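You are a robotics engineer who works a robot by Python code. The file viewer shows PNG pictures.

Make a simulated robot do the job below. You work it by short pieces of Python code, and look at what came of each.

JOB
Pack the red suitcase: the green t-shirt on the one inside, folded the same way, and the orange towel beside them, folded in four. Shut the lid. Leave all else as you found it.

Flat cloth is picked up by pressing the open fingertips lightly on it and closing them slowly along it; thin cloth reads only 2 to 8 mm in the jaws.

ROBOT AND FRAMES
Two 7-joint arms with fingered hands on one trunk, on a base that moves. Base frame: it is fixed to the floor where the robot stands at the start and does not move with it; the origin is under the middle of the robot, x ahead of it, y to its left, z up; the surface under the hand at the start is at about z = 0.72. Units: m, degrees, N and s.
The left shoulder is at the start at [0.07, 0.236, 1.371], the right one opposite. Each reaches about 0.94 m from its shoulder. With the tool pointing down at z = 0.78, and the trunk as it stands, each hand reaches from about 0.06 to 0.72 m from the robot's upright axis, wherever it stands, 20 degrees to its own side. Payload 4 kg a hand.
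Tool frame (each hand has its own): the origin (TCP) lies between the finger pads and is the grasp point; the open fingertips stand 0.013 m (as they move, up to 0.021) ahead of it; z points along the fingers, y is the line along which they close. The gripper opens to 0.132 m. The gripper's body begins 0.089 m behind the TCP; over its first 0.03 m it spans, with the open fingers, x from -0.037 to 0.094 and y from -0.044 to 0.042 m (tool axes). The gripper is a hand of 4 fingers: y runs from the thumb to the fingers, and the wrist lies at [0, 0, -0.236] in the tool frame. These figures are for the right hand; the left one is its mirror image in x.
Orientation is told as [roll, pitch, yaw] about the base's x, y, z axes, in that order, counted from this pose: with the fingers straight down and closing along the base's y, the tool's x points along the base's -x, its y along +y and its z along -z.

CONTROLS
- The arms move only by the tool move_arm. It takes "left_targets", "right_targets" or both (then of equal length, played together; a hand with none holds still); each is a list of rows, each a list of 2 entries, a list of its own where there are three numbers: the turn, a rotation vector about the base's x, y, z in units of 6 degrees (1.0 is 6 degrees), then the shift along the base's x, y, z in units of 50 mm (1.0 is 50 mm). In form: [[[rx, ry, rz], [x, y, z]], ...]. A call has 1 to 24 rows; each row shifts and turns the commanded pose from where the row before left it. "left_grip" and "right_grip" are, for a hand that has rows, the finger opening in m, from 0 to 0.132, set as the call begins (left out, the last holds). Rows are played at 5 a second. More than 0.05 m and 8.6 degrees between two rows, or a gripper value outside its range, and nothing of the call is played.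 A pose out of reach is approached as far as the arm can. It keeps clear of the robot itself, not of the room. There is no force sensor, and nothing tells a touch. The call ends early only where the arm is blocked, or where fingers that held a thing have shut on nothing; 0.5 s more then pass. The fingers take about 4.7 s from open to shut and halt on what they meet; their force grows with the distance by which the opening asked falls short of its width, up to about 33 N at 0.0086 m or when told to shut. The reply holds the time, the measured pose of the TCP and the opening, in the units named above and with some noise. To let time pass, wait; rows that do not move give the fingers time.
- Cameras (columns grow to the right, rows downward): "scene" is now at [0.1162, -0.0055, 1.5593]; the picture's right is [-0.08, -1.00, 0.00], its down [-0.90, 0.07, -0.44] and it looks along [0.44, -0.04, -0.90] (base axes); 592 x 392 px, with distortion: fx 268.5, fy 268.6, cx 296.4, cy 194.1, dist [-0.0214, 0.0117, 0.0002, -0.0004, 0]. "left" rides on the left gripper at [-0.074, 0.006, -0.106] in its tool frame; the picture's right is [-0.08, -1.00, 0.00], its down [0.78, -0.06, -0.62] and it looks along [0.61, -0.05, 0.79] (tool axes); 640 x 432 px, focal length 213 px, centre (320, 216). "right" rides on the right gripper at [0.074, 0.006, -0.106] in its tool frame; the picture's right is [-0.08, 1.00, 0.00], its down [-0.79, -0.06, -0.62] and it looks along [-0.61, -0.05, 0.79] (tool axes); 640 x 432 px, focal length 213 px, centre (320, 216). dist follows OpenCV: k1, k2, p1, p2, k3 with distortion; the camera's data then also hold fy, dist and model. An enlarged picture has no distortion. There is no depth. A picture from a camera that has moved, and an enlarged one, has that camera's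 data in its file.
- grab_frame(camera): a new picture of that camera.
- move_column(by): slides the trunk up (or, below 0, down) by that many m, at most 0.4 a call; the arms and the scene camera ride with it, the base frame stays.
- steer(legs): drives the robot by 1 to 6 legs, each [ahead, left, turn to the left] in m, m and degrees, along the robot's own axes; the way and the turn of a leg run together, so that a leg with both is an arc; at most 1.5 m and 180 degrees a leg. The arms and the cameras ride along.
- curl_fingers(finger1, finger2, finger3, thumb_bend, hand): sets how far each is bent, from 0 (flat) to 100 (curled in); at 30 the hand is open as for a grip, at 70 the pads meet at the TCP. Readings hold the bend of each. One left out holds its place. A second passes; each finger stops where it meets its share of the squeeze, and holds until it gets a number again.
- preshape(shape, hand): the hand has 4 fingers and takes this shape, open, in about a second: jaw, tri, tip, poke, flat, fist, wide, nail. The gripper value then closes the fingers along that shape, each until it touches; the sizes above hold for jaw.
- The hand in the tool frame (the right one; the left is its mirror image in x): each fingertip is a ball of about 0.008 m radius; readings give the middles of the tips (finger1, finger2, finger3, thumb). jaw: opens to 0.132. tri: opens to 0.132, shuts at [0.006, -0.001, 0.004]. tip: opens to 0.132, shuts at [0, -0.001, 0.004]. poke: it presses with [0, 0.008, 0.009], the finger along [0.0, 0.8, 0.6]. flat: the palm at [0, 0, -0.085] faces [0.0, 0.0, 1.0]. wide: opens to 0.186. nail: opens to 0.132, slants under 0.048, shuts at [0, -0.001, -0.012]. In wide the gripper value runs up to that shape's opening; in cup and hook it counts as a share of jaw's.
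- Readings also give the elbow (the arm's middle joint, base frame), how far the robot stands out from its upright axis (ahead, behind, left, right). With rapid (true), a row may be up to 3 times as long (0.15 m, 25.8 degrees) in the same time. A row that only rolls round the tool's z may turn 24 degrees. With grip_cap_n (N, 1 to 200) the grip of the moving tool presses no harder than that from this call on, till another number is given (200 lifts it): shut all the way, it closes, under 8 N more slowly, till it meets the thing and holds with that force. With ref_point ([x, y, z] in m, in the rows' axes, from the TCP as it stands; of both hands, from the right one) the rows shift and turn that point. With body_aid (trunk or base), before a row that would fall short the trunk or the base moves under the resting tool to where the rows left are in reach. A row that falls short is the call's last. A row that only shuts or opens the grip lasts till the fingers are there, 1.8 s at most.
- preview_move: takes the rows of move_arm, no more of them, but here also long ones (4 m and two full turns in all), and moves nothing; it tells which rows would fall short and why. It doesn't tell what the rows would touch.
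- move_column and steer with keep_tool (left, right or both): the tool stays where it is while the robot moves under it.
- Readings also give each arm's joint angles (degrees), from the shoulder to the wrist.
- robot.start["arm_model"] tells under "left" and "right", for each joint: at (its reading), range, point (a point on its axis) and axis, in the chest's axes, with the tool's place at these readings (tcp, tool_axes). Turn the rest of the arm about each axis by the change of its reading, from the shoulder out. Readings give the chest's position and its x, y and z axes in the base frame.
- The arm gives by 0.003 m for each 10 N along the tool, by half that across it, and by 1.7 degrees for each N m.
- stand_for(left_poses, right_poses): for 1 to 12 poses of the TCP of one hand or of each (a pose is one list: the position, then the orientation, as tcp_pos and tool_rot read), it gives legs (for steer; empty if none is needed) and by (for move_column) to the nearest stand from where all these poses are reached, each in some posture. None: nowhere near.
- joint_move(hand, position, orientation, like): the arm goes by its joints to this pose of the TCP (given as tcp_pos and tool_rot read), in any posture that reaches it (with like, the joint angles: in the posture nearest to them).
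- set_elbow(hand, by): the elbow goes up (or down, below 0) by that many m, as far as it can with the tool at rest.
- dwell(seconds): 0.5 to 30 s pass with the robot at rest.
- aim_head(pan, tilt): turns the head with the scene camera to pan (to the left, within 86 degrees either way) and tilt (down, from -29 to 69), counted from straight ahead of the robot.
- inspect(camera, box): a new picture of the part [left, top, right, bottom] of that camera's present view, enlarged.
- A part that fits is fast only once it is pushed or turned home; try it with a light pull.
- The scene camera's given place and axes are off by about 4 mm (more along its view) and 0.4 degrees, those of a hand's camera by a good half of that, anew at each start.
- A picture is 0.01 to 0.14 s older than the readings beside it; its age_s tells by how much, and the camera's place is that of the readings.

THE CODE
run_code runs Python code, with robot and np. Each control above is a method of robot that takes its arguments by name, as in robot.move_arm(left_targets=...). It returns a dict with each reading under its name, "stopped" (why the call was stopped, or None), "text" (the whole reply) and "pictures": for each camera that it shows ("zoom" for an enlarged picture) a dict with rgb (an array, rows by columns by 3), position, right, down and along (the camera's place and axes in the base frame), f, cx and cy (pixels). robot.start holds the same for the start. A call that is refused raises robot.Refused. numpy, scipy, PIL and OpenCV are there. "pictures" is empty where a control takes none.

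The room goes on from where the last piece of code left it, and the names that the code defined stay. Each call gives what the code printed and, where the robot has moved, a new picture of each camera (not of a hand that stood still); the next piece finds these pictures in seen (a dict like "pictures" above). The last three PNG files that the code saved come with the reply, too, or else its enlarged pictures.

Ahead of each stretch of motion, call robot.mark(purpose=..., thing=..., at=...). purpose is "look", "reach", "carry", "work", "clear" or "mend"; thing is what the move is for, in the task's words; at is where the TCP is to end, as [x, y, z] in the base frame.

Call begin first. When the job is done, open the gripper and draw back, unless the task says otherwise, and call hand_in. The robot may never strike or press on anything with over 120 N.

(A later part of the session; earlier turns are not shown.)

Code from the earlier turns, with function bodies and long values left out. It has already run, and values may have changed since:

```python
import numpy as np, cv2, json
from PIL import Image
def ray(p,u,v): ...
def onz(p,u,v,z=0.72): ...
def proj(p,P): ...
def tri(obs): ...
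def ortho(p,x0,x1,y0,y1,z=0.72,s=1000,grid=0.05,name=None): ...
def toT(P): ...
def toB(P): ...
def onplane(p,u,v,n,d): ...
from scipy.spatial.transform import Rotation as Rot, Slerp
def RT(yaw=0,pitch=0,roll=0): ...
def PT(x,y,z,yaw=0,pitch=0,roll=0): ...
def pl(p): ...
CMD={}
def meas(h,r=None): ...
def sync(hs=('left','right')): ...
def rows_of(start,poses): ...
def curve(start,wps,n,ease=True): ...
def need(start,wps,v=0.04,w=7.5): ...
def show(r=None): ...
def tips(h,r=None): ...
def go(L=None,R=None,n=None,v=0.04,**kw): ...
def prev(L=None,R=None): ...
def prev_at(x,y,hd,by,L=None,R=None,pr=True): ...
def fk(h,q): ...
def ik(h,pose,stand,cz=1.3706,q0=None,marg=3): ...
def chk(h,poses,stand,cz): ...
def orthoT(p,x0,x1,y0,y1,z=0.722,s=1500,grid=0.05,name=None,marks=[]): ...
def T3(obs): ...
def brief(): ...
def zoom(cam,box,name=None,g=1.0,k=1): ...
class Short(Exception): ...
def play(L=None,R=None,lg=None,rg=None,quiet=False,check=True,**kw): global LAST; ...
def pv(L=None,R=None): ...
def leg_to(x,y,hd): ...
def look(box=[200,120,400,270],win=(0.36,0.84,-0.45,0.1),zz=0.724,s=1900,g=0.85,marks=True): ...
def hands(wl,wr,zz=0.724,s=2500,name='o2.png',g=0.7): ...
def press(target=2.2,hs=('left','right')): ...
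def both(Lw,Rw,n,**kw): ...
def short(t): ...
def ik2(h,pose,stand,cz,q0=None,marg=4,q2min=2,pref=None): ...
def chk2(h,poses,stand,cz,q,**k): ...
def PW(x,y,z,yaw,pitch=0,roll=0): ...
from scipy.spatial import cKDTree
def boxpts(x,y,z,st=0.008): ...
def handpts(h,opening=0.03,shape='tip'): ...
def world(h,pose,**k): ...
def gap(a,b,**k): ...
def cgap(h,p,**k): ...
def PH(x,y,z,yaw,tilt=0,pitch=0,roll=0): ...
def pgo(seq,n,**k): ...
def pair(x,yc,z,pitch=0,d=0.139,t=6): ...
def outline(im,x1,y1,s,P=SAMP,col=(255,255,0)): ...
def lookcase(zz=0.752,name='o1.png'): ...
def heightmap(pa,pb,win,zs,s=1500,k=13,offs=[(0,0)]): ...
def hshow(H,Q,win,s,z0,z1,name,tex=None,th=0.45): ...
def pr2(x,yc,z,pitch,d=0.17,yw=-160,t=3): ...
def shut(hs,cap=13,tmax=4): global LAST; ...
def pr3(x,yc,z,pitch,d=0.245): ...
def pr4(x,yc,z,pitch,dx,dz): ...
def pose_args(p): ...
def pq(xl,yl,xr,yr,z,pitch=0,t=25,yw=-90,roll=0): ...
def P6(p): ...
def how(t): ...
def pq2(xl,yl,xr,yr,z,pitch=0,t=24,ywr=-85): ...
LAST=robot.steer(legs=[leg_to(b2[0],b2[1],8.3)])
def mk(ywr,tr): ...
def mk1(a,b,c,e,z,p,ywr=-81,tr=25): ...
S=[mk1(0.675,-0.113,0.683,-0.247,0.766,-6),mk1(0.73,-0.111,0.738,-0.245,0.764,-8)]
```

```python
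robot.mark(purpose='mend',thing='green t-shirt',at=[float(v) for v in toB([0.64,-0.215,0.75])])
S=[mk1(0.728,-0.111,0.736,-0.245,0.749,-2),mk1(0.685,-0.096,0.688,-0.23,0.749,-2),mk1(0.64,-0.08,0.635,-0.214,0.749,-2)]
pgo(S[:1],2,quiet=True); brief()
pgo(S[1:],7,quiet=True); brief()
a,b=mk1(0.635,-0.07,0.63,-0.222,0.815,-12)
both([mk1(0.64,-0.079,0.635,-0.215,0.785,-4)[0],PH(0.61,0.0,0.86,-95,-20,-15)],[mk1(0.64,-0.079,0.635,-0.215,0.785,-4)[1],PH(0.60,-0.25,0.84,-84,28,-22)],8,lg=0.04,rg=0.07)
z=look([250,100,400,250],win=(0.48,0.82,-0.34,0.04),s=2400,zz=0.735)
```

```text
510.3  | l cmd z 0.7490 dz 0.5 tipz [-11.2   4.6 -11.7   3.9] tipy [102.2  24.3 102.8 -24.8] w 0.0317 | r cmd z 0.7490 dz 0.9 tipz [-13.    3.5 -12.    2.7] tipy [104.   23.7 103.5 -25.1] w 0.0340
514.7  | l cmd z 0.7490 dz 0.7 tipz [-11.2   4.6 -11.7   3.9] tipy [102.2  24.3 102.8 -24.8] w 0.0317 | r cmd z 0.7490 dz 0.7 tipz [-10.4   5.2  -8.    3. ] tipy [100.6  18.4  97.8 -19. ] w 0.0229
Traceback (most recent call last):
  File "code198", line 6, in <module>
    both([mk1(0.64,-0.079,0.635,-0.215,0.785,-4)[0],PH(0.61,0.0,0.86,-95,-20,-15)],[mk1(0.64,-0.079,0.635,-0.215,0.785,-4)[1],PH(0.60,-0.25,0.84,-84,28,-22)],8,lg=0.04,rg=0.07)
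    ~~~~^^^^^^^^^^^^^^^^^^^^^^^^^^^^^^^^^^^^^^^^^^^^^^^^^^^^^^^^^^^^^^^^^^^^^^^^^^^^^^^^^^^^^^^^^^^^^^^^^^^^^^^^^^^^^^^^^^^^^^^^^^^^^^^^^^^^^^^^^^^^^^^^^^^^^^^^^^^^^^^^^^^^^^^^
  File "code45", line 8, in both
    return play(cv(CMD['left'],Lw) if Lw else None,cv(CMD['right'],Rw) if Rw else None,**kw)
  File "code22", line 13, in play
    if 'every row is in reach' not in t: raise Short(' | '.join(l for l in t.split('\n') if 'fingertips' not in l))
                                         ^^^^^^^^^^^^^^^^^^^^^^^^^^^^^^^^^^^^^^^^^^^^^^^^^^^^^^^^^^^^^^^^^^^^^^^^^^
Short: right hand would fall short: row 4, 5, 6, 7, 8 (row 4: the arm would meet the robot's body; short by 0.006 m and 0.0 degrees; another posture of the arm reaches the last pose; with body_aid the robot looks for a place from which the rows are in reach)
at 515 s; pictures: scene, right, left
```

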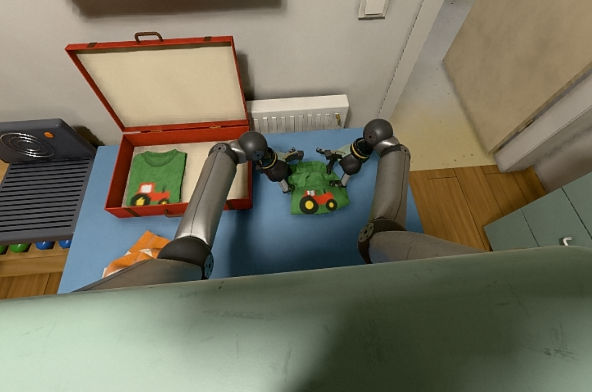

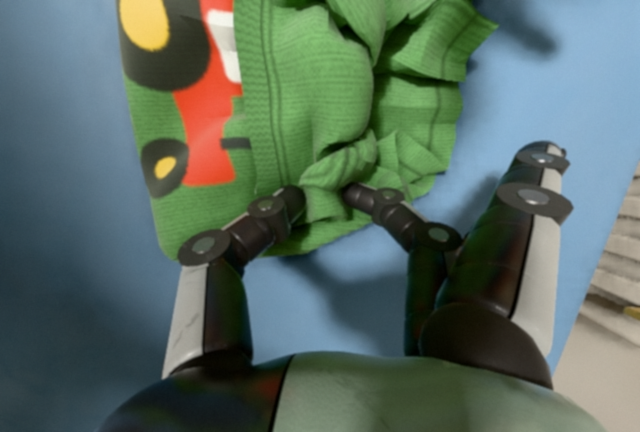

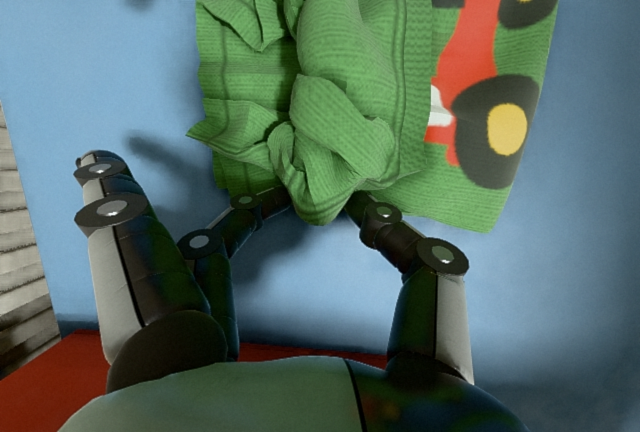

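```python
print(LAST['right_elbow'],LAST['right_joint angles'],LAST['left_joint angles'])
LAST=robot.set_elbow(hand='right',by=0.04); print(LAST['right_elbow'],LAST['right_joint angles'])
Lw=[mk1(0.64,-0.075,0.635,-0.215,0.785,-4)[0],PH(0.61,0.0,0.86,-95,-20,-15)]; Rw=[mk1(0.64,-0.079,0.635,-0.22,0.785,-4)[1],PH(0.60,-0.25,0.84,-84,28,-22)]
print(pv(curve(CMD['left'],Lw,8),curve(CMD['right'],Rw,8)))
```

```text
[0.3541, -0.1872, 1.03] [23.8, -11.8, 38.0, 64.8, -61.5, -92.8, 22.5] [22.6, -6.7, -7.6, 60.7, -57.7, -66.0, 65.7]
[0.3789, -0.2369, 1.0349] [26.2, -2.3, 27.4, 55.5, -82.2, -81.2, 49.2]
right hand would fall short: row 3, 4, 5, 6, 7, 8 (row 3: the arm would meet the robot's body; short by 0.011 m and 1.0 degrees; another posture of th
at 516 s; pictures: scene
```

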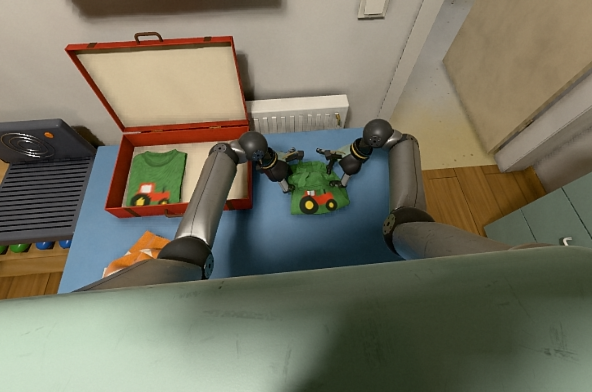

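```python
for yw,tl,pi,x,y in [(-90,10,-25,0.60,-0.22),(-90,0,-30,0.60,-0.20),(-75,20,-25,0.60,-0.25),(-100,15,-25,0.60,-0.25),(-110,20,-20,0.6,-0.25),(-84,28,-10,0.62,-0.28),(-70,10,-30,0.60,-0.2),(-90,15,-35,0.62,-0.18)]:
    Rw=[PH(0.635,-0.218,0.785,(-81*2+yw)/3,(50+tl)/3,pi/4-2),PH(x,y,0.84,yw,tl,pi)]
    print(yw,tl,pi,x,y,how(pv(None,curve(CMD['right'],Rw,8))))
```

```text
-90 10 -25 0.6 -0.22 ('3, 4, 5,', 'the arm would meet the', '0.011')
-90 0 -30 0.6 -0.2 OK
-75 20 -25 0.6 -0.25 ('3, 4, 5,', 'the arm would meet the', '0.014')
-100 15 -25 0.6 -0.25 ('3, 4, 5,', 'the arm would meet the', '0.013')
-110 20 -20 0.6 -0.25 ('3, 4, 5,', 'the arm would meet the', '0.012')
-84 28 -10 0.62 -0.28 ('3, 4, 5,', 'the arm would meet the', '0.01')
-70 10 -30 0.6 -0.2 ('3, 4, 5,', 'the arm would meet the', '0.011')
-90 15 -35 0.62 -0.18 ('3, 4, 5,', 'the arm would meet the', '0.014')
at 516 s; pictures: scene
```

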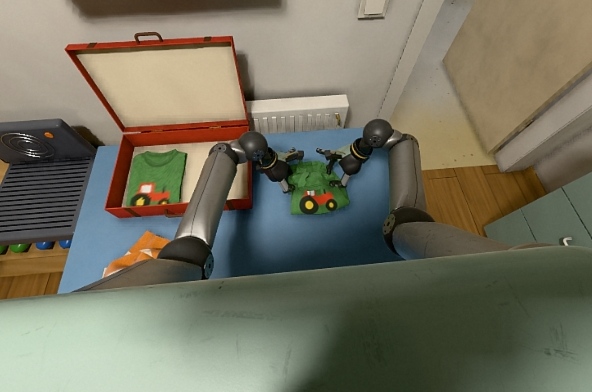

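```python
Lw=[PH(0.64,-0.07,0.787,-90,-24,-4,1),PH(0.63,0.02,0.86,-97,-15,-12),PH(0.62,0.10,0.88,-105,-5,-18)]
Rw=[PH(0.635,-0.218,0.785,-84,17,-9),PH(0.625,-0.20,0.835,-90,2,-28),PH(0.62,-0.17,0.85,-90,0,-38)]
n=12; Lp=curve(CMD['left'],Lw,n); Rp=curve(CMD['right'],Rw,n)
print([round(gap(a,b,opening=0.06,shape='tip'),3) for a,b in zip(Lp,Rp)],min(cgap('left',a,opening=0.04,shape='tip') for a in Lp))
play(Lp,Rp,lg=0.04,rg=0.10)
z=look([250,100,400,250],win=(0.48,0.82,-0.34,0.04),s=2400,zz=0.735)
print(tips('right').round(3))
```

```text
[np.float64(0.035), np.float64(0.037), np.float64(0.04), np.float64(0.045), np.float64(0.055), np.float64(0.066), np.float64(0.075), np.float64(0.081), np.float64(0.086), np.float64(0.09), np.float64(0.091), np.float64(0.091)] 0.05638672005329516
t 520.7 stopped None base [0.102, -0.0399, 8.1] chest z 1.3345
  left T [0.6198 0.1004 0.8807] rpy [  17.2   -0.1 -105.8] err mm [-0.2  0.3  0.7] w 0.0392 bend [1.0, 58.0, 0.0, 58.0] q [69.8, 41.0, -91.2, 106.2, -66.6, -30.9, 132.2]
  right T [ 0.6197 -0.17    0.851 ] rpy [ 38.1   0.  -89.9] err mm [-0.3 -0.1  1. ] w 0.0979 bend [2.0, 40.0, 1.0, 40.0] q [18.3, 36.0, -57.3, 112.8, -2.4, -72.3, 66.3]
[[ 0.692 -0.146  0.92 ]
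 [ 0.667 -0.17   0.882]
 [ 0.693 -0.194  0.924]
 [ 0.575 -0.17   0.811]]
at 521 s; pictures: scene, right, left, o1.png
```

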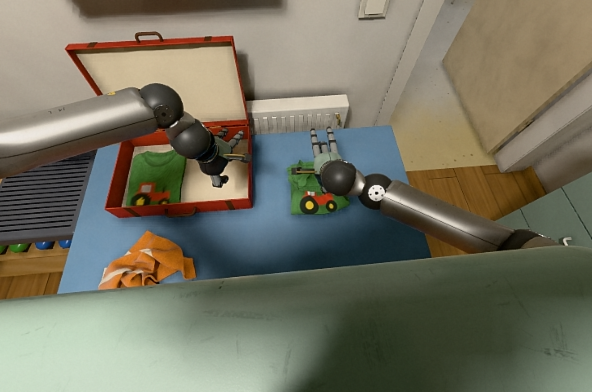

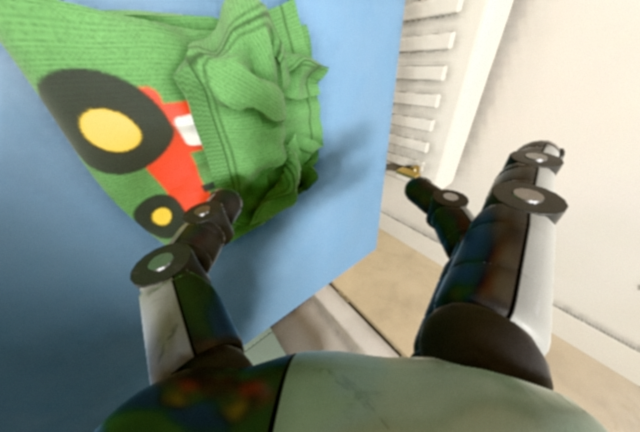

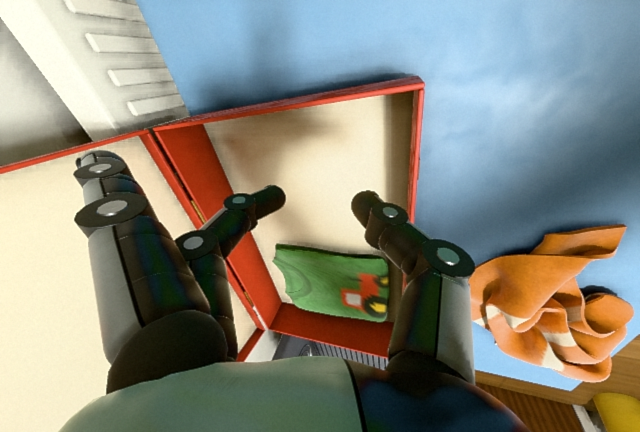

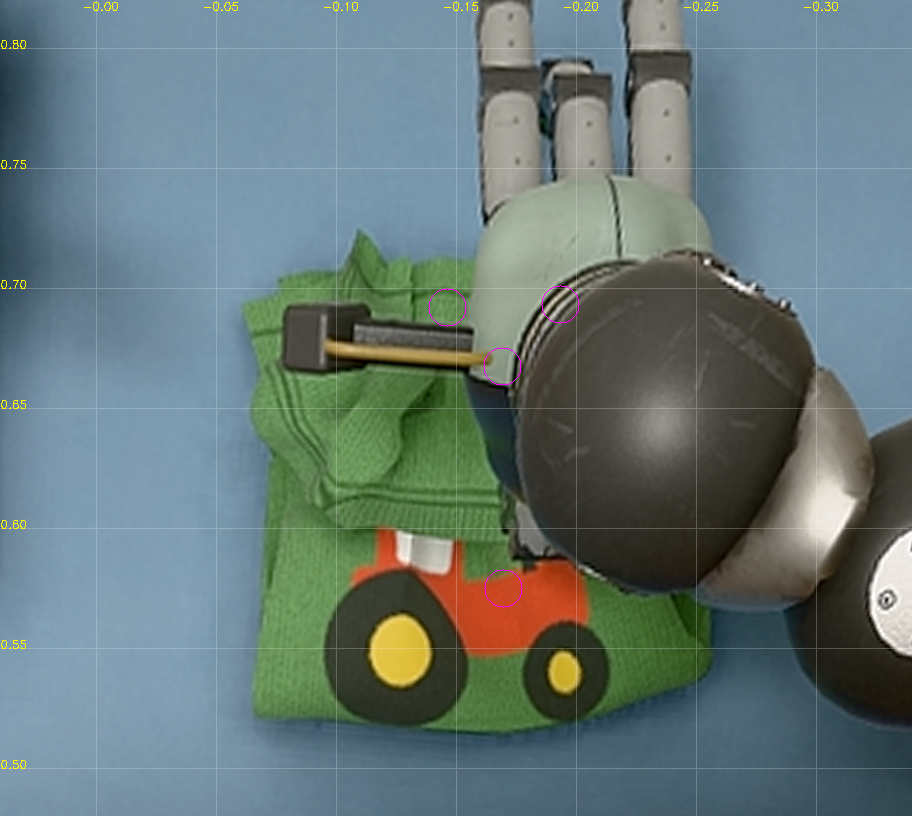

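```python
zs=zoom('scene',[282,155,356,220],'z1.png',g=0.75,k=1.6)
zr=zoom('right',[20,0,360,260],'z3.png',g=0.75,k=1.6)
win=(0.51,0.73,-0.20,-0.05)
H,Q,res=heightmap(zs,zr,win,np.arange(0.724,0.79,0.002),s=2000,k=15,offs=[(0,0),(0,0.003),(0,-0.003),(0.003,0),(-0.003,0),(0,0.006),(0,-0.006)])
print(res); hshow(H,Q,win,2000,0.724,0.79,'hm.png',th=0.35)
```

```text
[((0, 0), 0.446), ((0, 0.003), 0.377), ((0, -0.003), 0.302), ((0.003, 0), 0.423), ((-0.003, 0), 0.409), ((0, 0.006), 0.287), ((0, -0.006), 0.254)]
at 521 s; pictures: z1.png, z3.png, hm.png
```

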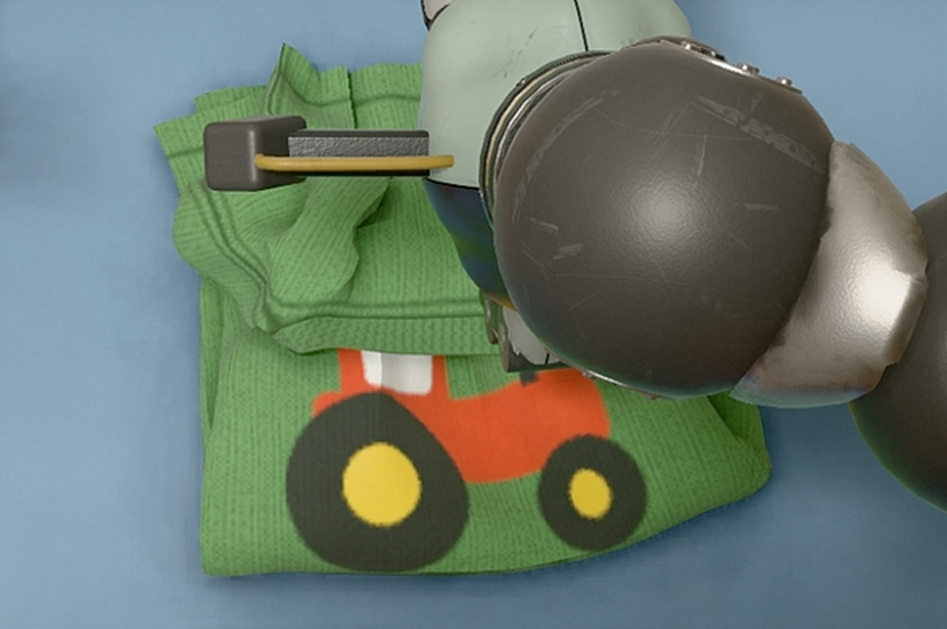

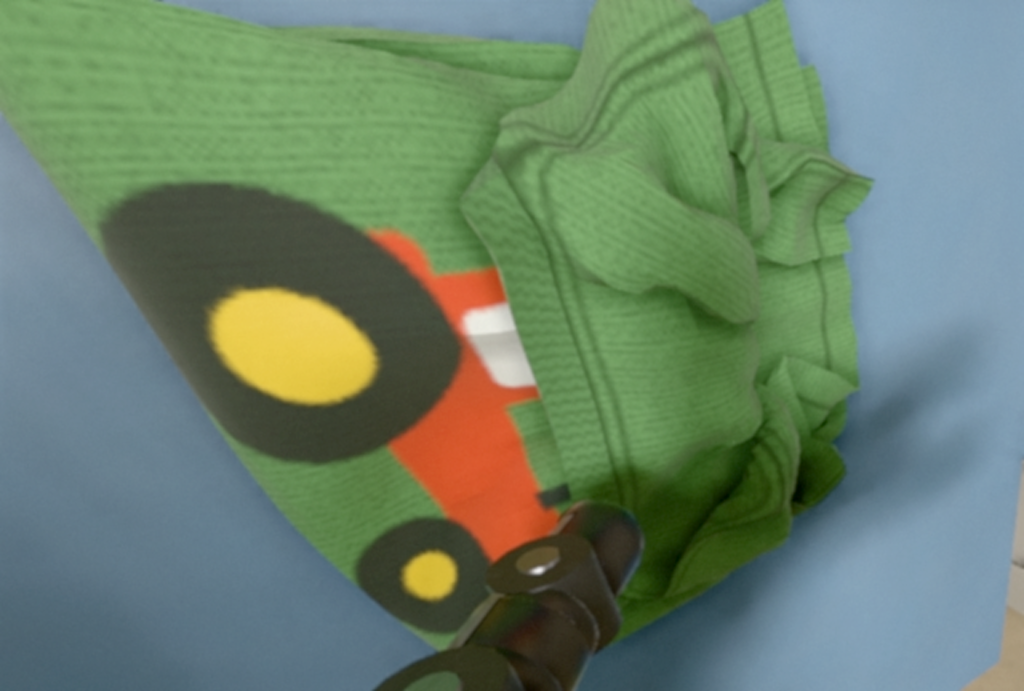

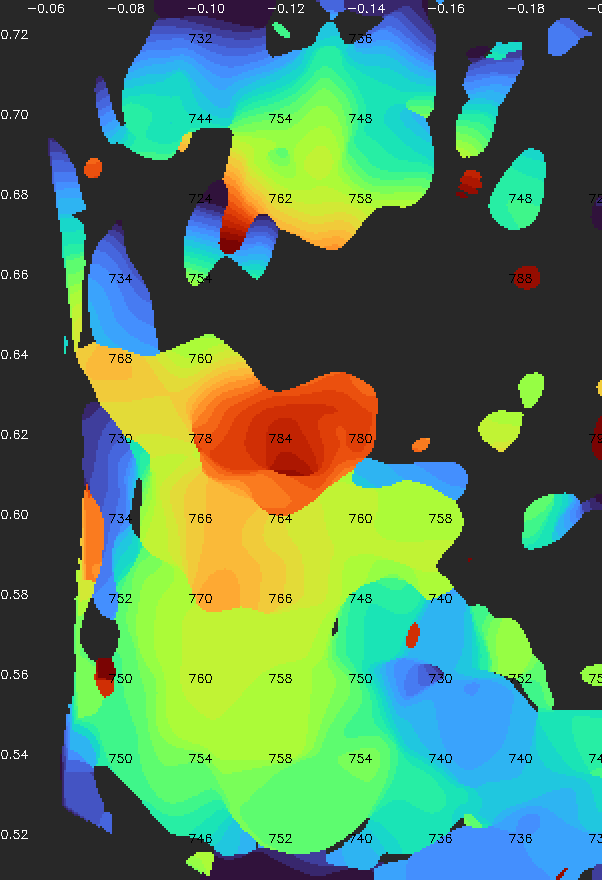

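```python
off=toT(meas('right')[0])-tips('right')[3]; print(off)
def TH_(x,y,z,p=-38): return PH(x+off[0],y+off[1],z+off[2],-90,0,p)
robot.mark(purpose='work',thing='green t-shirt',at=[float(v) for v in TH_(0.72,-0.155,0.775)[0]])
go(None,[TH_(0.565,-0.16,0.765),TH_(0.572,-0.158,0.746),TH_(0.607,-0.157,0.747)],n=9,quiet=True); brief()
zr=zoom('right',[60,40,360,260],'z3.png',g=0.75,k=1.3)
go(None,[TH_(0.625,-0.156,0.775),TH_(0.655,-0.155,0.795),TH_(0.69,-0.155,0.79)],n=9,quiet=True)
z=look([250,100,400,250],win=(0.48,0.82,-0.34,0.04),s=2400,zz=0.735)
```

```text
[ 0.0448 -0.0003  0.0402]
522.8  | l cmd z 0.8800 dz 0.7 tipz [-11.2   6.  -11.7   4.3] tipy [102.2  28.1 102.8 -29.9] w 0.0392 | r cmd z 0.7872 dz -0.2 tipz [-10.1   4.6 -12.    4. ] tipy [ 99.6  56.8 102.8 -60.1] w 0.0979
at 526 s; pictures: scene, right, z3.png, o1.png
```

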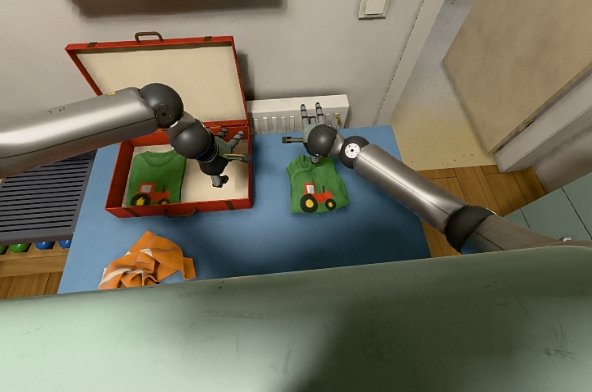

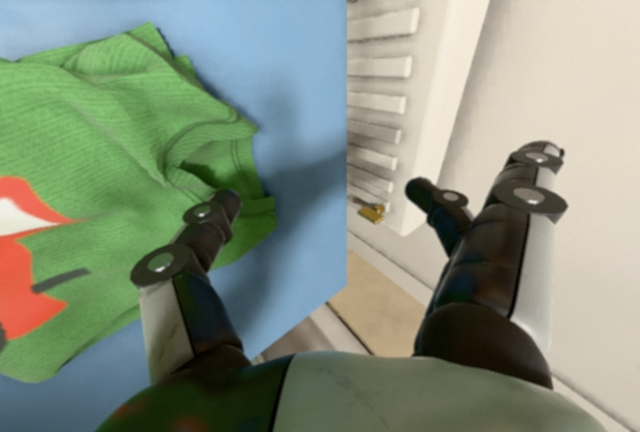

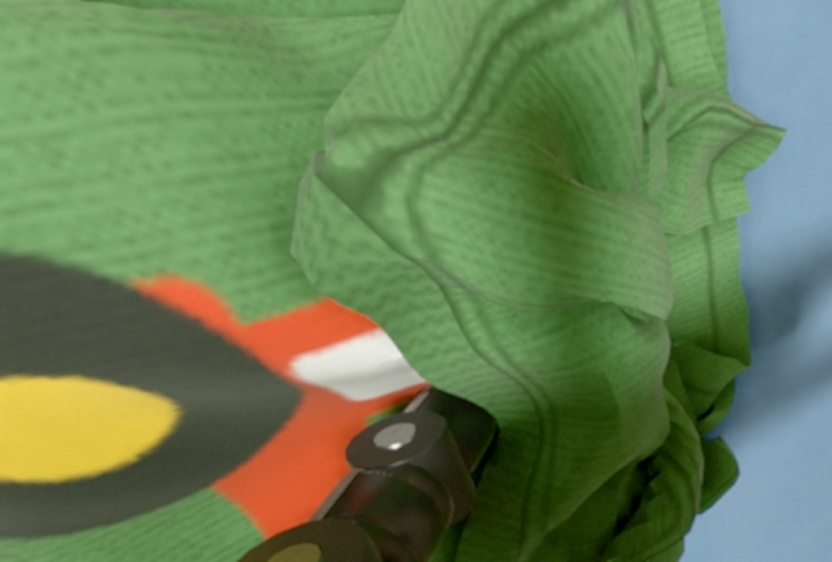

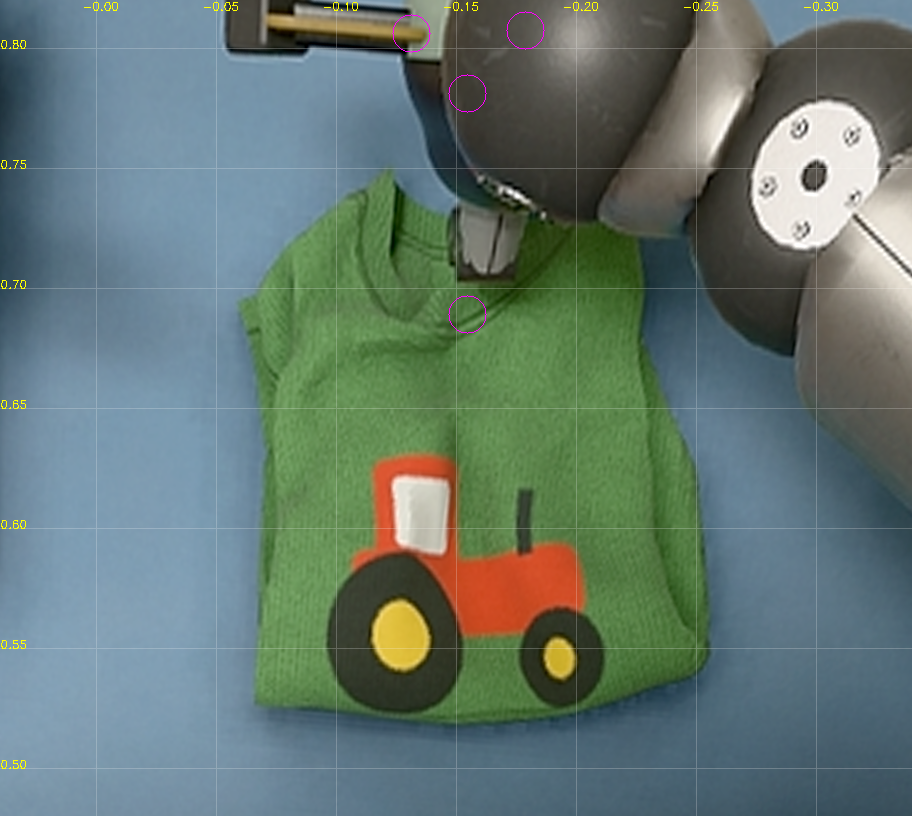

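```python
st=tuple(LAST['robot x, y, heading'])
pkL=PH(0.672,-0.08,0.736,-150,-6,0,1.5); pkR=PH(0.678,-0.222,0.736,-150,6,0,1.5)
print(gap(pkL,pkR,opening=0.046,shape='tip'),gap(pkL,pkR,opening=0.01,shape='tip'))
for q2 in (-10,-4,2):
    chk2('left',[pkL,PH(0.66,-0.07,0.86,-150,-6,-45),PH(0.66,-0.03,0.98,-150,-6,-80)],st,1.335,[25,-5,-35,70,10,-85,-30],q2min=q2)
r_=robot.grab_frame(camera='right')['pictures']['right']
im=orthoT(r_,0.60,0.78,-0.26,-0.04,z=0.735,s=4000,grid=0.02); Image.fromarray((255*(im/255)**0.7).astype(np.uint8)).save('o2.png')
zr=zoom('right',[0,0,330,260],'z3.png',g=0.7,k=1.5)
```

```text
0.023805846165551224 0.0232734538764695
   [ 0.672 -0.08   0.736] [ 46. -10. -30.  26. -51. -62.  16.] 2.7 1.5 elbow [ 0.33  0.16 -0.22]
   [ 0.66 -0.07  0.86] [ 49.  20. -82.  96. -38. -70.  60.] 0.0 0.0 elbow [ 0.32  0.32 -0.22]
   [ 0.66 -0.03  0.98] [  82.   12. -127.  111.  -36.  -95.  102.] 0.0 0.0 elbow [ 0.41  0.29 -0.06]
   [ 0.672 -0.08   0.736] [ 52.  -4. -62.  32. -64. -35.  46.] 9.3 5.2 elbow [ 0.35  0.18 -0.2 ]
   [ 0.66 -0.07  0.86] [ 51.  19. -84.  95. -41. -69.  64.] 0.0 0.0 elbow [ 0.33  0.32 -0.21]
   [ 0.66 -0.03  0.98] [  82.   13. -126.  111.  -39.  -95.  104.] 0.0 0.0 elbow [ 0.41  0.29 -0.07]
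   [ 0.672 -0.08   0.736] [ 58.   2. -84.  44. -61. -18.  63.] 15.0 8.0 elbow [ 0.36  0.22 -0.18]
   [ 0.66 -0.07  0.86] [ 60.  17. -94.  94. -49. -64.  81.] 0.0 0.0 elbow [ 0.36  0.31 -0.17]
   [ 0.66 -0.03  0.98] [  80.   13. -123.  110.  -47.  -96.  109.] 0.0 0.0 elbow [ 0.4   0.29 -0.08]
at 526 s; pictures: o2.png, z3.png
```

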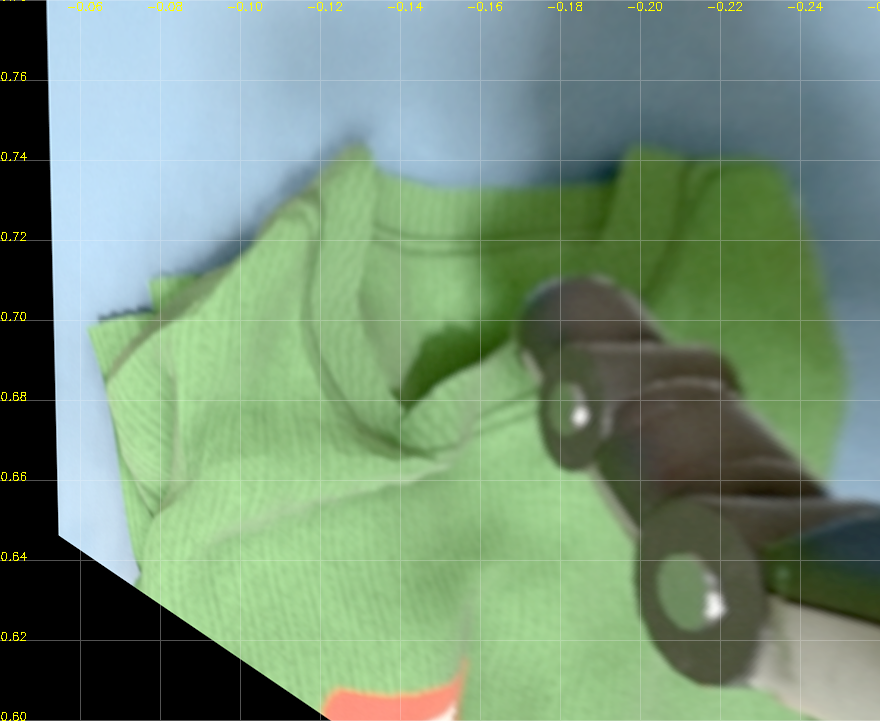

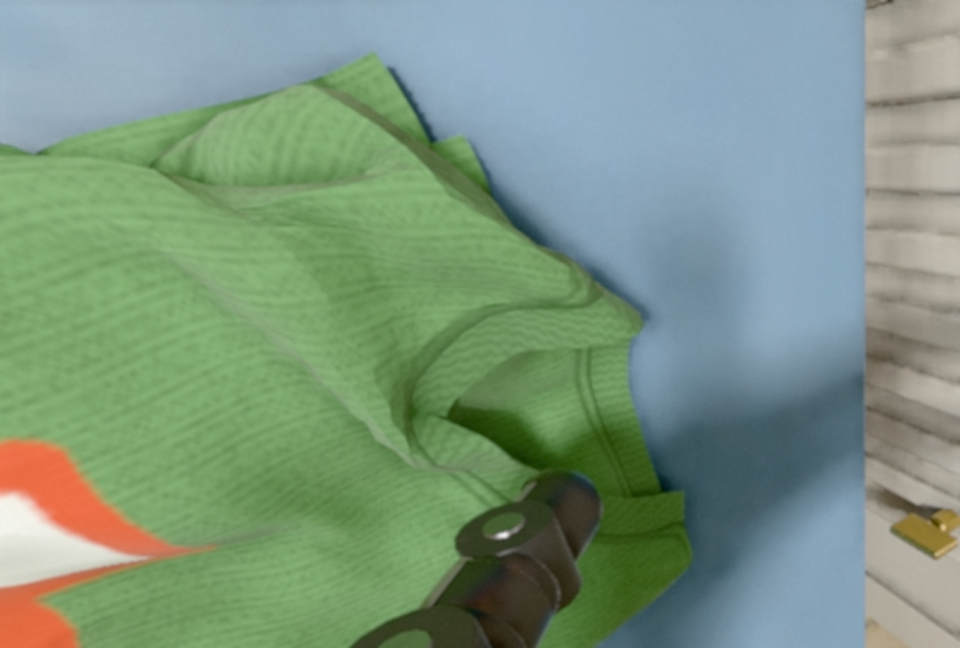

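```python
res=[]
for yl in (-143,-150,-158,-166):
  for tl in (0,8,16):
    a=PH(0.668,-0.084,0.736,yl,tl,0,2); A=cKDTree(world('left',a,opening=0.046,shape='tip')); A2=cKDTree(world('left',a,opening=0.008,shape='tip'))
    ca=cgap('left',PH(0.728,0.436,0.775,yl,tl,0,2),opening=0.03,shape='tip')
    for yr in (-143,-150,-158,-166):
      for tr in (12,20,27):
        b=PH(0.668,-0.213,0.736,yr,tr,0,0)
        g=min(A.query(world('right',b,opening=0.046,shape='tip'))[0].min(),A2.query(world('right',b,opening=0.008,shape='tip'))[0].min())
        res.append((round(float(g),4),yl,tl,yr,tr,round(float(ca),3)))
res.sort(reverse=True)
for r2 in res[:12]: print(r2)
print([r2 for r2 in res if r2[1]<=-158 and r2[3]<=-158][:6])
print([r2 for r2 in res if r2[2]==16][:6])
```

```text
(0.0347, -143, 0, -143, 27, 0.0)
(0.0344, -143, 0, -143, 20, 0.0)
(0.0326, -143, 0, -150, 27, 0.0)
(0.0325, -143, 8, -143, 27, 0.001)
(0.0317, -143, 0, -150, 20, 0.0)
(0.0298, -143, 8, -150, 27, 0.001)
(0.0291, -143, 0, -158, 27, 0.0)
(0.028, -143, 0, -158, 20, 0.0)
(0.0274, -143, 0, -143, 12, 0.0)
(0.0271, -143, 8, -143, 20, 0.001)
(0.0271, -143, 8, -158, 27, 0.001)
(0.0262, -150, 0, -143, 20, 0.001)
[(0.0087, -158, 0, -158, 27, 0.001), (0.0079, -158, 0, -158, 20, 0.001), (0.0073, -158, 0, -158, 12, 0.001), (0.006, -158, 8, -158, 27, 0.0), (0.0058, -158, 0, -166, 27, 0.001), (0.0048, -158, 8, -158, 20, 0.0)]
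[(0.0246, -143, 16, -143, 27, 0.002), (0.0217, -143, 16, -150, 27, 0.002), (0.0199, -150, 16, -143, 20, 0.001), (0.0198, -143, 16, -150, 20, 0.002), (0.0196, -143, 16, -143, 20, 0.002), (0.0196, -150, 16, -143, 27, 0.001)]
at 526 s; pictures: none, as the robot has not moved
```

```python
def pb(xl,yl,z,pitch=0,k=1.0,d=0.129,dx=0.0):
    return PH(xl,yl,z,-147,14*k-3*(1-k),pitch,2*k),PH(xl+dx,yl-d,z,-152,25*k+7*(1-k),pitch,0)
pk=pb(0.668,-0.084,0.737); hv=pb(0.664,-0.084,0.785)
lift=[pb(0.655,-0.08,0.80,-15,0.7),pb(0.62,-0.07,0.90,-50,0.3),pb(0.62,-0.03,0.99,-70,0)]
print([round(gap(*s_,opening=0.01,shape='tip'),3) for s_ in lift])
Lp=curve(CMD['left'],[PH(0.64,-0.02,0.85,-130,5,-8),hv[0],pk[0]],12)+curve(pk[0],[a[0] for a in lift],12); Rp=curve(CMD['right'],[PH(0.69,-0.24,0.84,-125,15,-15),hv[1],pk[1]],12)+curve(pk[1],[a[1] for a in lift],12)
for by in (0,-0.04): print(by,prev_at(*st,by,Lp,Rp,pr=False))
```

```text
[np.float64(0.023), np.float64(0.022), np.float64(0.019)]
0 every row is in reach
-0.04 left hand would fall short: row 21, 22, 23, 24 (row 21: joint 5, 7 at its end (1 is at the shoulder); short by 0.012 m and 2.0 degrees; another posture of the arm reaches
at 526 s; pictures: scene
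```

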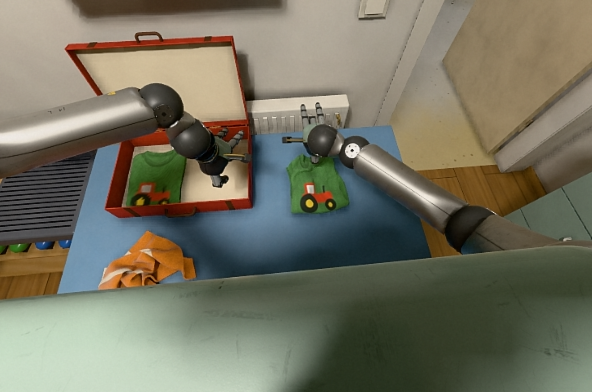

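```python
sx,sy=0.099-0.095,0.197+0.054
def rel(s_): return tuple((p[0]-toB([sx,sy,0]),p[1]) for p in s_)
layc=[pb(0.62,0.428,0.97,-70,0),pb(0.61,0.428,0.925,-70,0),pb(0.66,0.428,0.87,-50,0.3),pb(0.715,0.428,0.81,-20,0.7),pb(0.735,0.428,0.778,-5,1)]
def chain(start,wps,n): return curve(start,wps,n)
Lall=Lp[1::3]+[Lp[-1]]+chain(lift[-1][0],[rel(s_)[0] for s_ in layc],14); Rall=Rp[1::3]+[Rp[-1]]+chain(lift[-1][1],[rel(s_)[1] for s_ in layc],14)
print(len(Lall)); print(robot.preview_move(left_targets=rows_of(CMD['left'],Lall),right_targets=rows_of(CMD['right'],Rall))['text'])
```

```text
23
left hand would fall short: row 17, 18, 19, 20, 21, 22, 23 (row 17: joint 3, 5 at its end (1 is at the shoulder); short by 0.041 m and 8.0 degrees; another posture of the arm reaches the last pose; with body_aid the robot looks for a place from which the rows are in reach)
left fingertips at the last pose, as now bent (base frame): [[0.745, 0.184, 0.791], [0.719, 0.258, 0.775], [0.778, 0.213, 0.806], [0.681, 0.302, 0.773]]
right fingertips at the last pose, as now bent (base frame): [[0.787, 0.079, 0.803], [0.752, 0.106, 0.777], [0.756, 0.053, 0.782], [0.683, 0.2, 0.772]]
at 526 s; pictures: scene
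```

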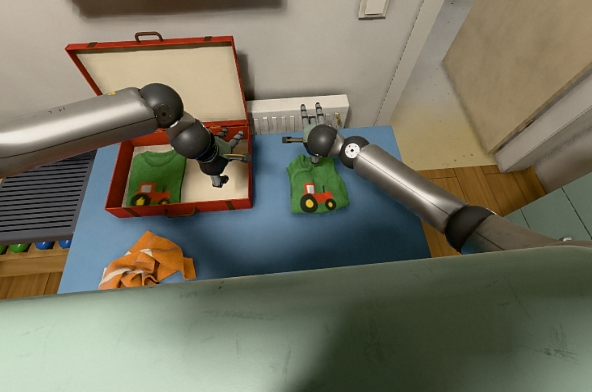

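```python
tg=PH(0.62,0.0,0.90,-135,5,-10)
q1_,e_,a_=ik2('left',tg,st,1.335,[20,-5,-25,90,10,-100,-30],q2min=-8); print(q1_.round(0),e_,a_)
q0_=np.array(LAST['left_joint angles'])
for s_ in np.linspace(0,1,9):
    a,B,_=fk('left',q0_+(q1_-q0_)*s_); pB=Rot.from_euler('z',st[2],degrees=True).apply(a+np.array([0.0036,0,1.335]))+np.array([st[0],st[1],0])
    print(toT(pB).round(3),B[:,2].round(2))
```

```text
[  17.    4.  -37.  102.   11. -105.  -19.] 5.149702184625443e-05 3.801076799535124e-05
[0.621 0.099 0.885] [ 0.29 -0.08 -0.95]
[0.654 0.018 0.903] [ 0.44 -0.21 -0.87]
[ 0.68  -0.042  0.932] [ 0.57 -0.28 -0.77]
[ 0.701 -0.076  0.962] [ 0.67 -0.28 -0.68]
[ 0.715 -0.084  0.982] [ 0.73 -0.21 -0.65]
[ 0.719 -0.07   0.985] [ 0.73 -0.1  -0.67]
[ 0.706 -0.045  0.969] [ 0.65  0.   -0.76]
[ 0.674 -0.018  0.938] [ 0.48  0.07 -0.87]
[0.62 0.   0.9 ] [ 0.23  0.06 -0.97]
at 526 s; pictures: none, as the robot has not moved
```

```python
robot.mark(purpose='reach',thing='green t-shirt',at=[float(v) for v in pk[1][0]])
go(None,[PH(0.70,-0.22,0.845,-120,14,-18),PH(0.655,-0.245,0.81,-150,25,0)],rg=0.046,v=0.03,quiet=True)
p,e=pose_args(tg)
LAST=robot.joint_move(hand='left',position=p,orientation=e,like=[float(v) for v in q1_]); sync(['left']); show()
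Lp=curve(CMD['left'],[hv[0],pk[0]],5)+curve(pk[0],[a[0] for a in lift],6); Rp=curve(CMD['right'],[hv[1],pk[1]],5)+curve(pk[1],[a[1] for a in lift],6)
Lall=Lp+chain(lift[-1][0],[rel(s_)[0] for s_ in layc],13); Rall=Rp+chain(lift[-1][1],[rel(s_)[1] for s_ in layc],13)
print(pv(Lall,Rall))
```

```text
t 532.8 stopped None base [0.1021, -0.0399, 8.2] chest z 1.3351
  left T [ 0.62   -0.0003  0.8998] rpy [   7.3   12.1 -134. ] err mm [0. 0. 0.] w 0.0392 bend [1.0, 58.0, 0.0, 58.0] q [17.4, 4.0, -36.5, 102.7, 9.7, -105.4, -18.4]
  right T [ 0.6538 -0.2451  0.8102] rpy [   0.    25.1 -149.9] err mm [-1.2 -0.2  0.2] w 0.0457 bend [1.0, 56.0, 1.0, 56.0] q [6.7, -6.4, 17.4, 94.9, -52.9, -77.0, 95.8]
left hand would fall short: row 18, 19, 20, 21, 22, 23, 24 (row 18: joint 3, 5 at its end (1 is at the shoulder); short by 0.037 m and 4.0 degrees; an | right hand would fall short: row 23 (row 23: the arm would meet the robot's body; short by 0.009 m and 3.0 degrees; the last pose is in reach with the
at 533 s; pictures: scene, right, left
```

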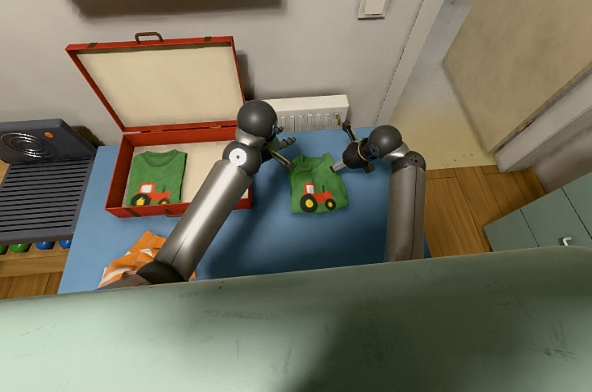

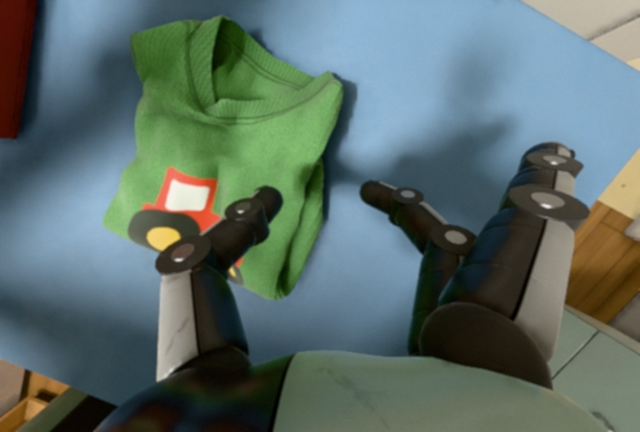

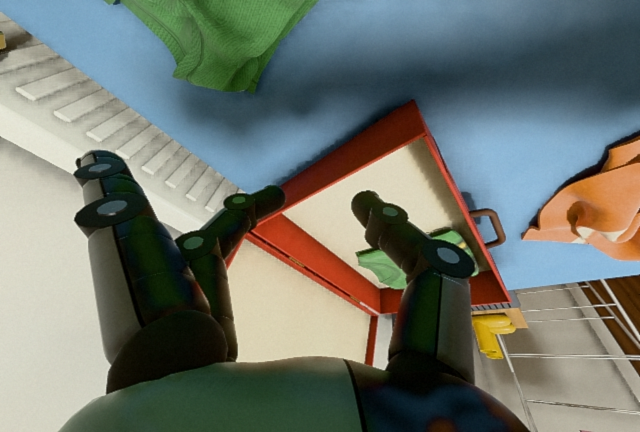

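```python
def trial(pc,xc,xl,zc=0.99,sy_=sy,by=0):
    lift=[pb(0.66,-0.08,0.80,pc*0.25,0.7),pb(xc-0.02,-0.05,0.90,pc*0.75,0.3),pb(xc,0.02,zc,pc,0)]
    def rel_(s_): return tuple((p[0]-toB([sx,sy_,0]),p[1]) for p in s_)
    layc=[pb(xc,0.428,zc-0.01,pc,0),pb(xl,0.428,0.925,pc,0),pb(0.675,0.428,0.865,pc*0.7,0.3),pb(0.72,0.428,0.81,pc*0.3,0.7),pb(0.735,0.428,0.778,-5,1)]
    Lall=curve(CMD['left'],[hv[0],pk[0]],4)+curve(pk[0],[a[0] for a in lift],7)+curve(lift[-1][0],[rel_(s_)[0] for s_ in layc],13)
    Rall=curve(CMD['right'],[hv[1],pk[1]],4)+curve(pk[1],[a[1] for a in lift],7)+curve(lift[-1][1],[rel_(s_)[1] for s_ in layc],13)
    return prev_at(*st,by,Lall,Rall,pr=False)
for pc,xc,xl in [(-45,0.68,0.635),(-55,0.70,0.63),(-35,0.68,0.64),(-65,0.72,0.63)]:
    for sy_ in (0.251,0.275):
        print(pc,xc,xl,sy_,trial(pc,xc,xl,sy_=sy_)[:330])
```

```text
-45 0.68 0.635 0.251 every row is in reach
-45 0.68 0.635 0.275 every row is in reach
-55 0.7 0.63 0.251 every row is in reach
-55 0.7 0.63 0.275 every row is in reach
-35 0.68 0.64 0.251 every row is in reach
-35 0.68 0.64 0.275 every row is in reach
-65 0.72 0.63 0.251 every row is in reach
-65 0.72 0.63 0.275 every row is in reach
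at 533 s; pictures: scene
```

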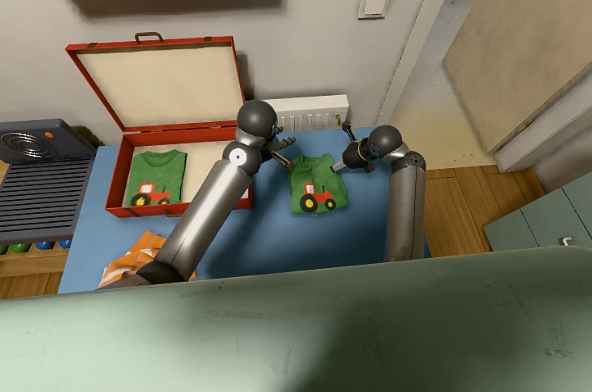

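```python
zr=zoom('right',[100,0,400,300],'z3.png',g=0.7,k=1.6)
hv=pb(0.664,-0.083,0.79)
go([PH(0.65,-0.06,0.84,-143,13,-3,1),hv[0]],[hv[1]],lg=0.046,v=0.03)
hands((0.67,-0.10),(0.67,-0.20),zz=0.73,s=3000)
print(tips('left').round(3),tips('right').round(3))
```

```text
t 535.0 stopped None base [0.1021, -0.0399, 8.2] chest z 1.3348
  left T [ 0.6638 -0.0832  0.7907] rpy [   1.8   14.  -147. ] err mm [-0.2 -0.2  0.7] w 0.0448 bend [1.0, 56.0, 0.0, 56.0] q [25.9, -6.4, -42.7, 68.8, 4.2, -86.6, -19.4]
  right T [ 0.663  -0.2129  0.7902] rpy [   0.    25.2 -152.1] err mm [-0.8 -1.1  0.2] w 0.0457 bend [1.0, 56.0, 1.0, 56.0] q [5.3, -1.1, 4.5, 92.1, -39.6, -71.6, 97.9]
[[ 0.698 -0.183  0.799]
 [ 0.682 -0.109  0.785]
 [ 0.736 -0.159  0.811]
 [ 0.648 -0.056  0.786]] [[ 0.725 -0.297  0.811]
 [ 0.679 -0.239  0.786]
 [ 0.688 -0.316  0.792]
 [ 0.649 -0.183  0.787]]
at 535 s; pictures: scene, right, left, z3.png, o2.png
```

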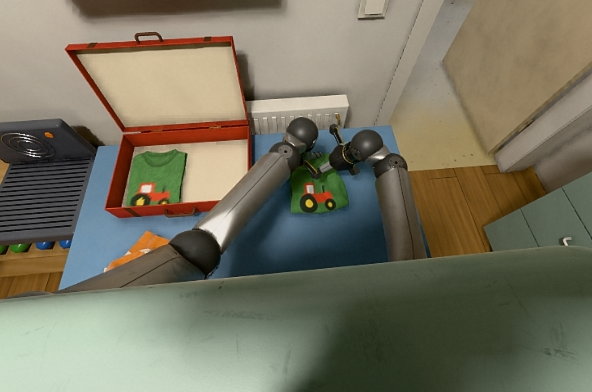

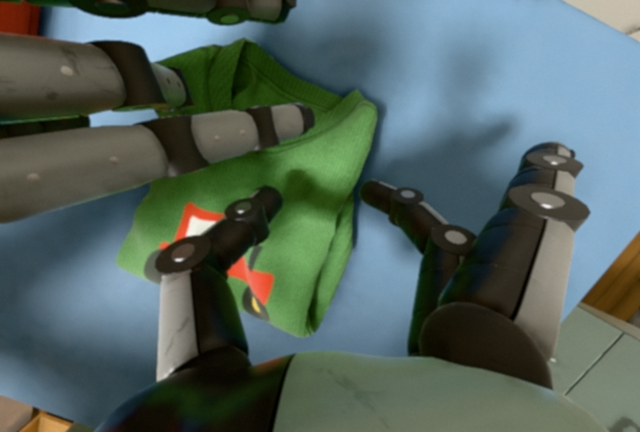

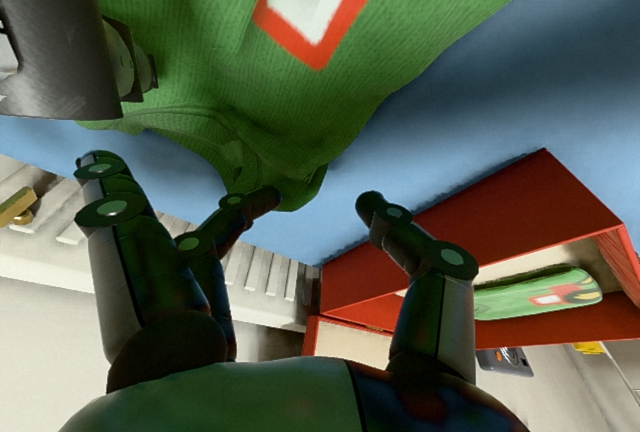

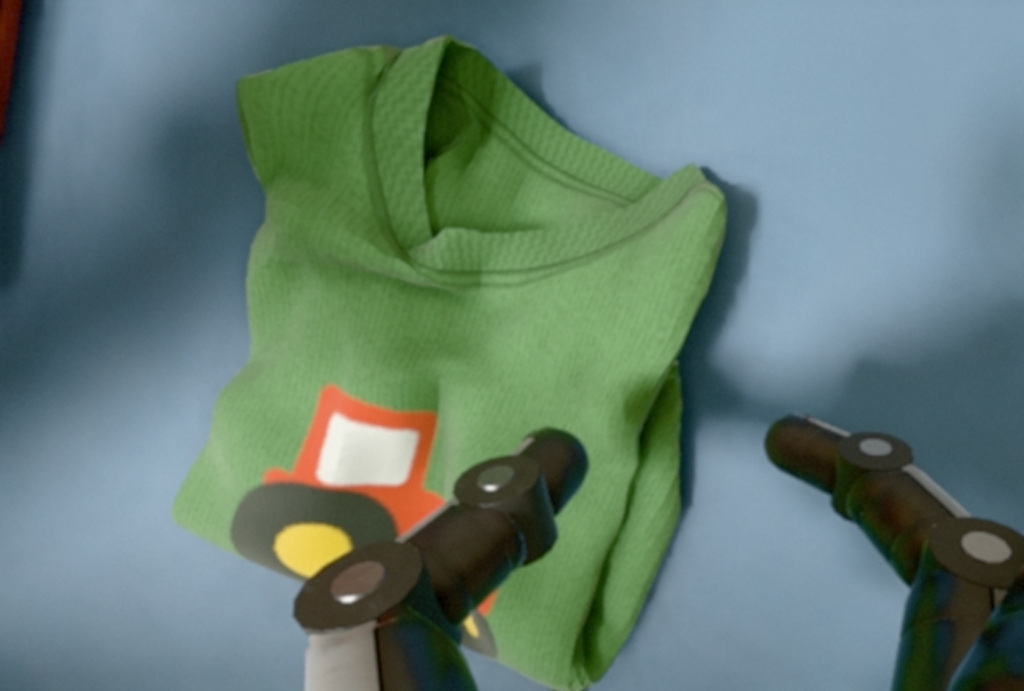

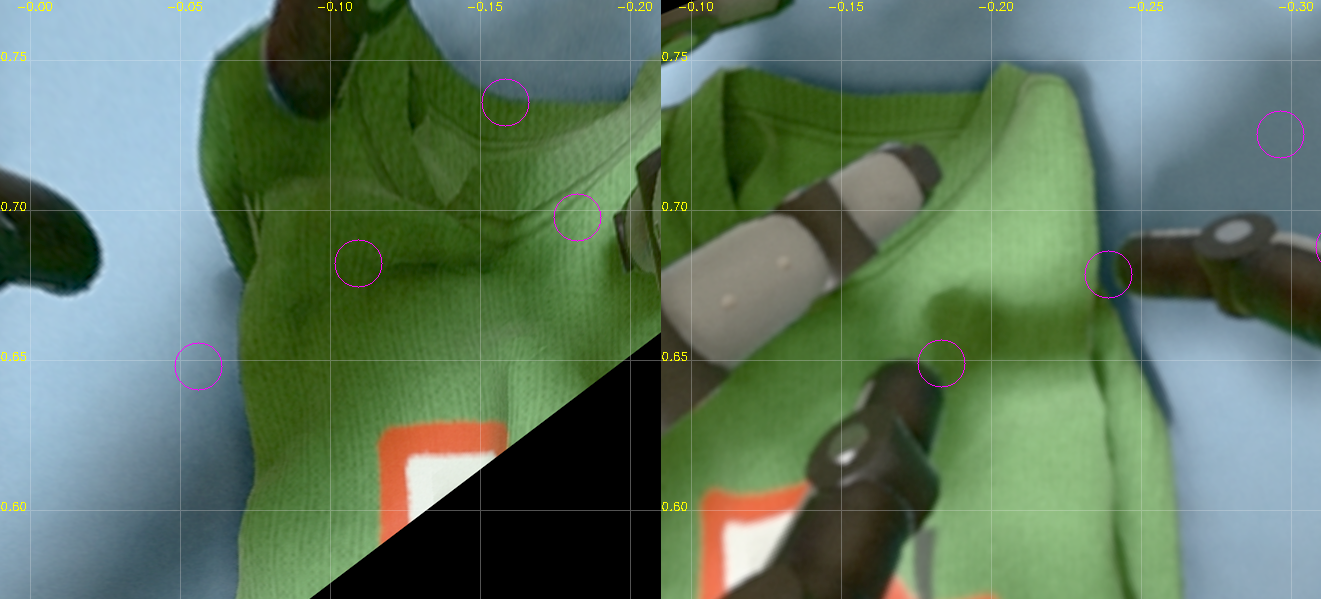

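```python
pL=PH(0.667,-0.088,0.739,-147,8,0,5.5); pR=PH(0.657,-0.214,0.739,-152,17,0,-3)
print(gap(pL,pR,opening=0.046,shape='tip'),gap(pL,pR,opening=0.01,shape='tip'),world('right',pR,opening=0.046,shape='tip')[:,2].min(),pv([pL],[pR]))
go([pL],[pR],n=6,quiet=True); brief()
press(2.6); print(tips('left').round(4),tips('right').round(4))
```

```text
0.02917912707777226 0.02917912707777226 0.7249766470800341 every row is in reach
536.9  | l cmd z 0.7390 dz 2.1 tipz [-11.2   5.4 -11.7   4. ] tipy [102.2  29.5 102.8 -31.5] w 0.0457 | r cmd z 0.7390 dz 2.1 tipz [-12.3   4.6 -13.3   3.4] tipy [102.9  30.3 102.7 -32.6] w 0.0455
[[ 0.7011 -0.1868  0.7591]
 [ 0.6841 -0.1135  0.7387]
 [ 0.7399 -0.162   0.7663]
 [ 0.6514 -0.0622  0.734 ]] [[ 0.7227 -0.2961  0.7543]
 [ 0.6716 -0.2401  0.735 ]
 [ 0.6833 -0.3169  0.7417]
 [ 0.6413 -0.1851  0.7395]]
at 537 s; pictures: scene, right, left
```

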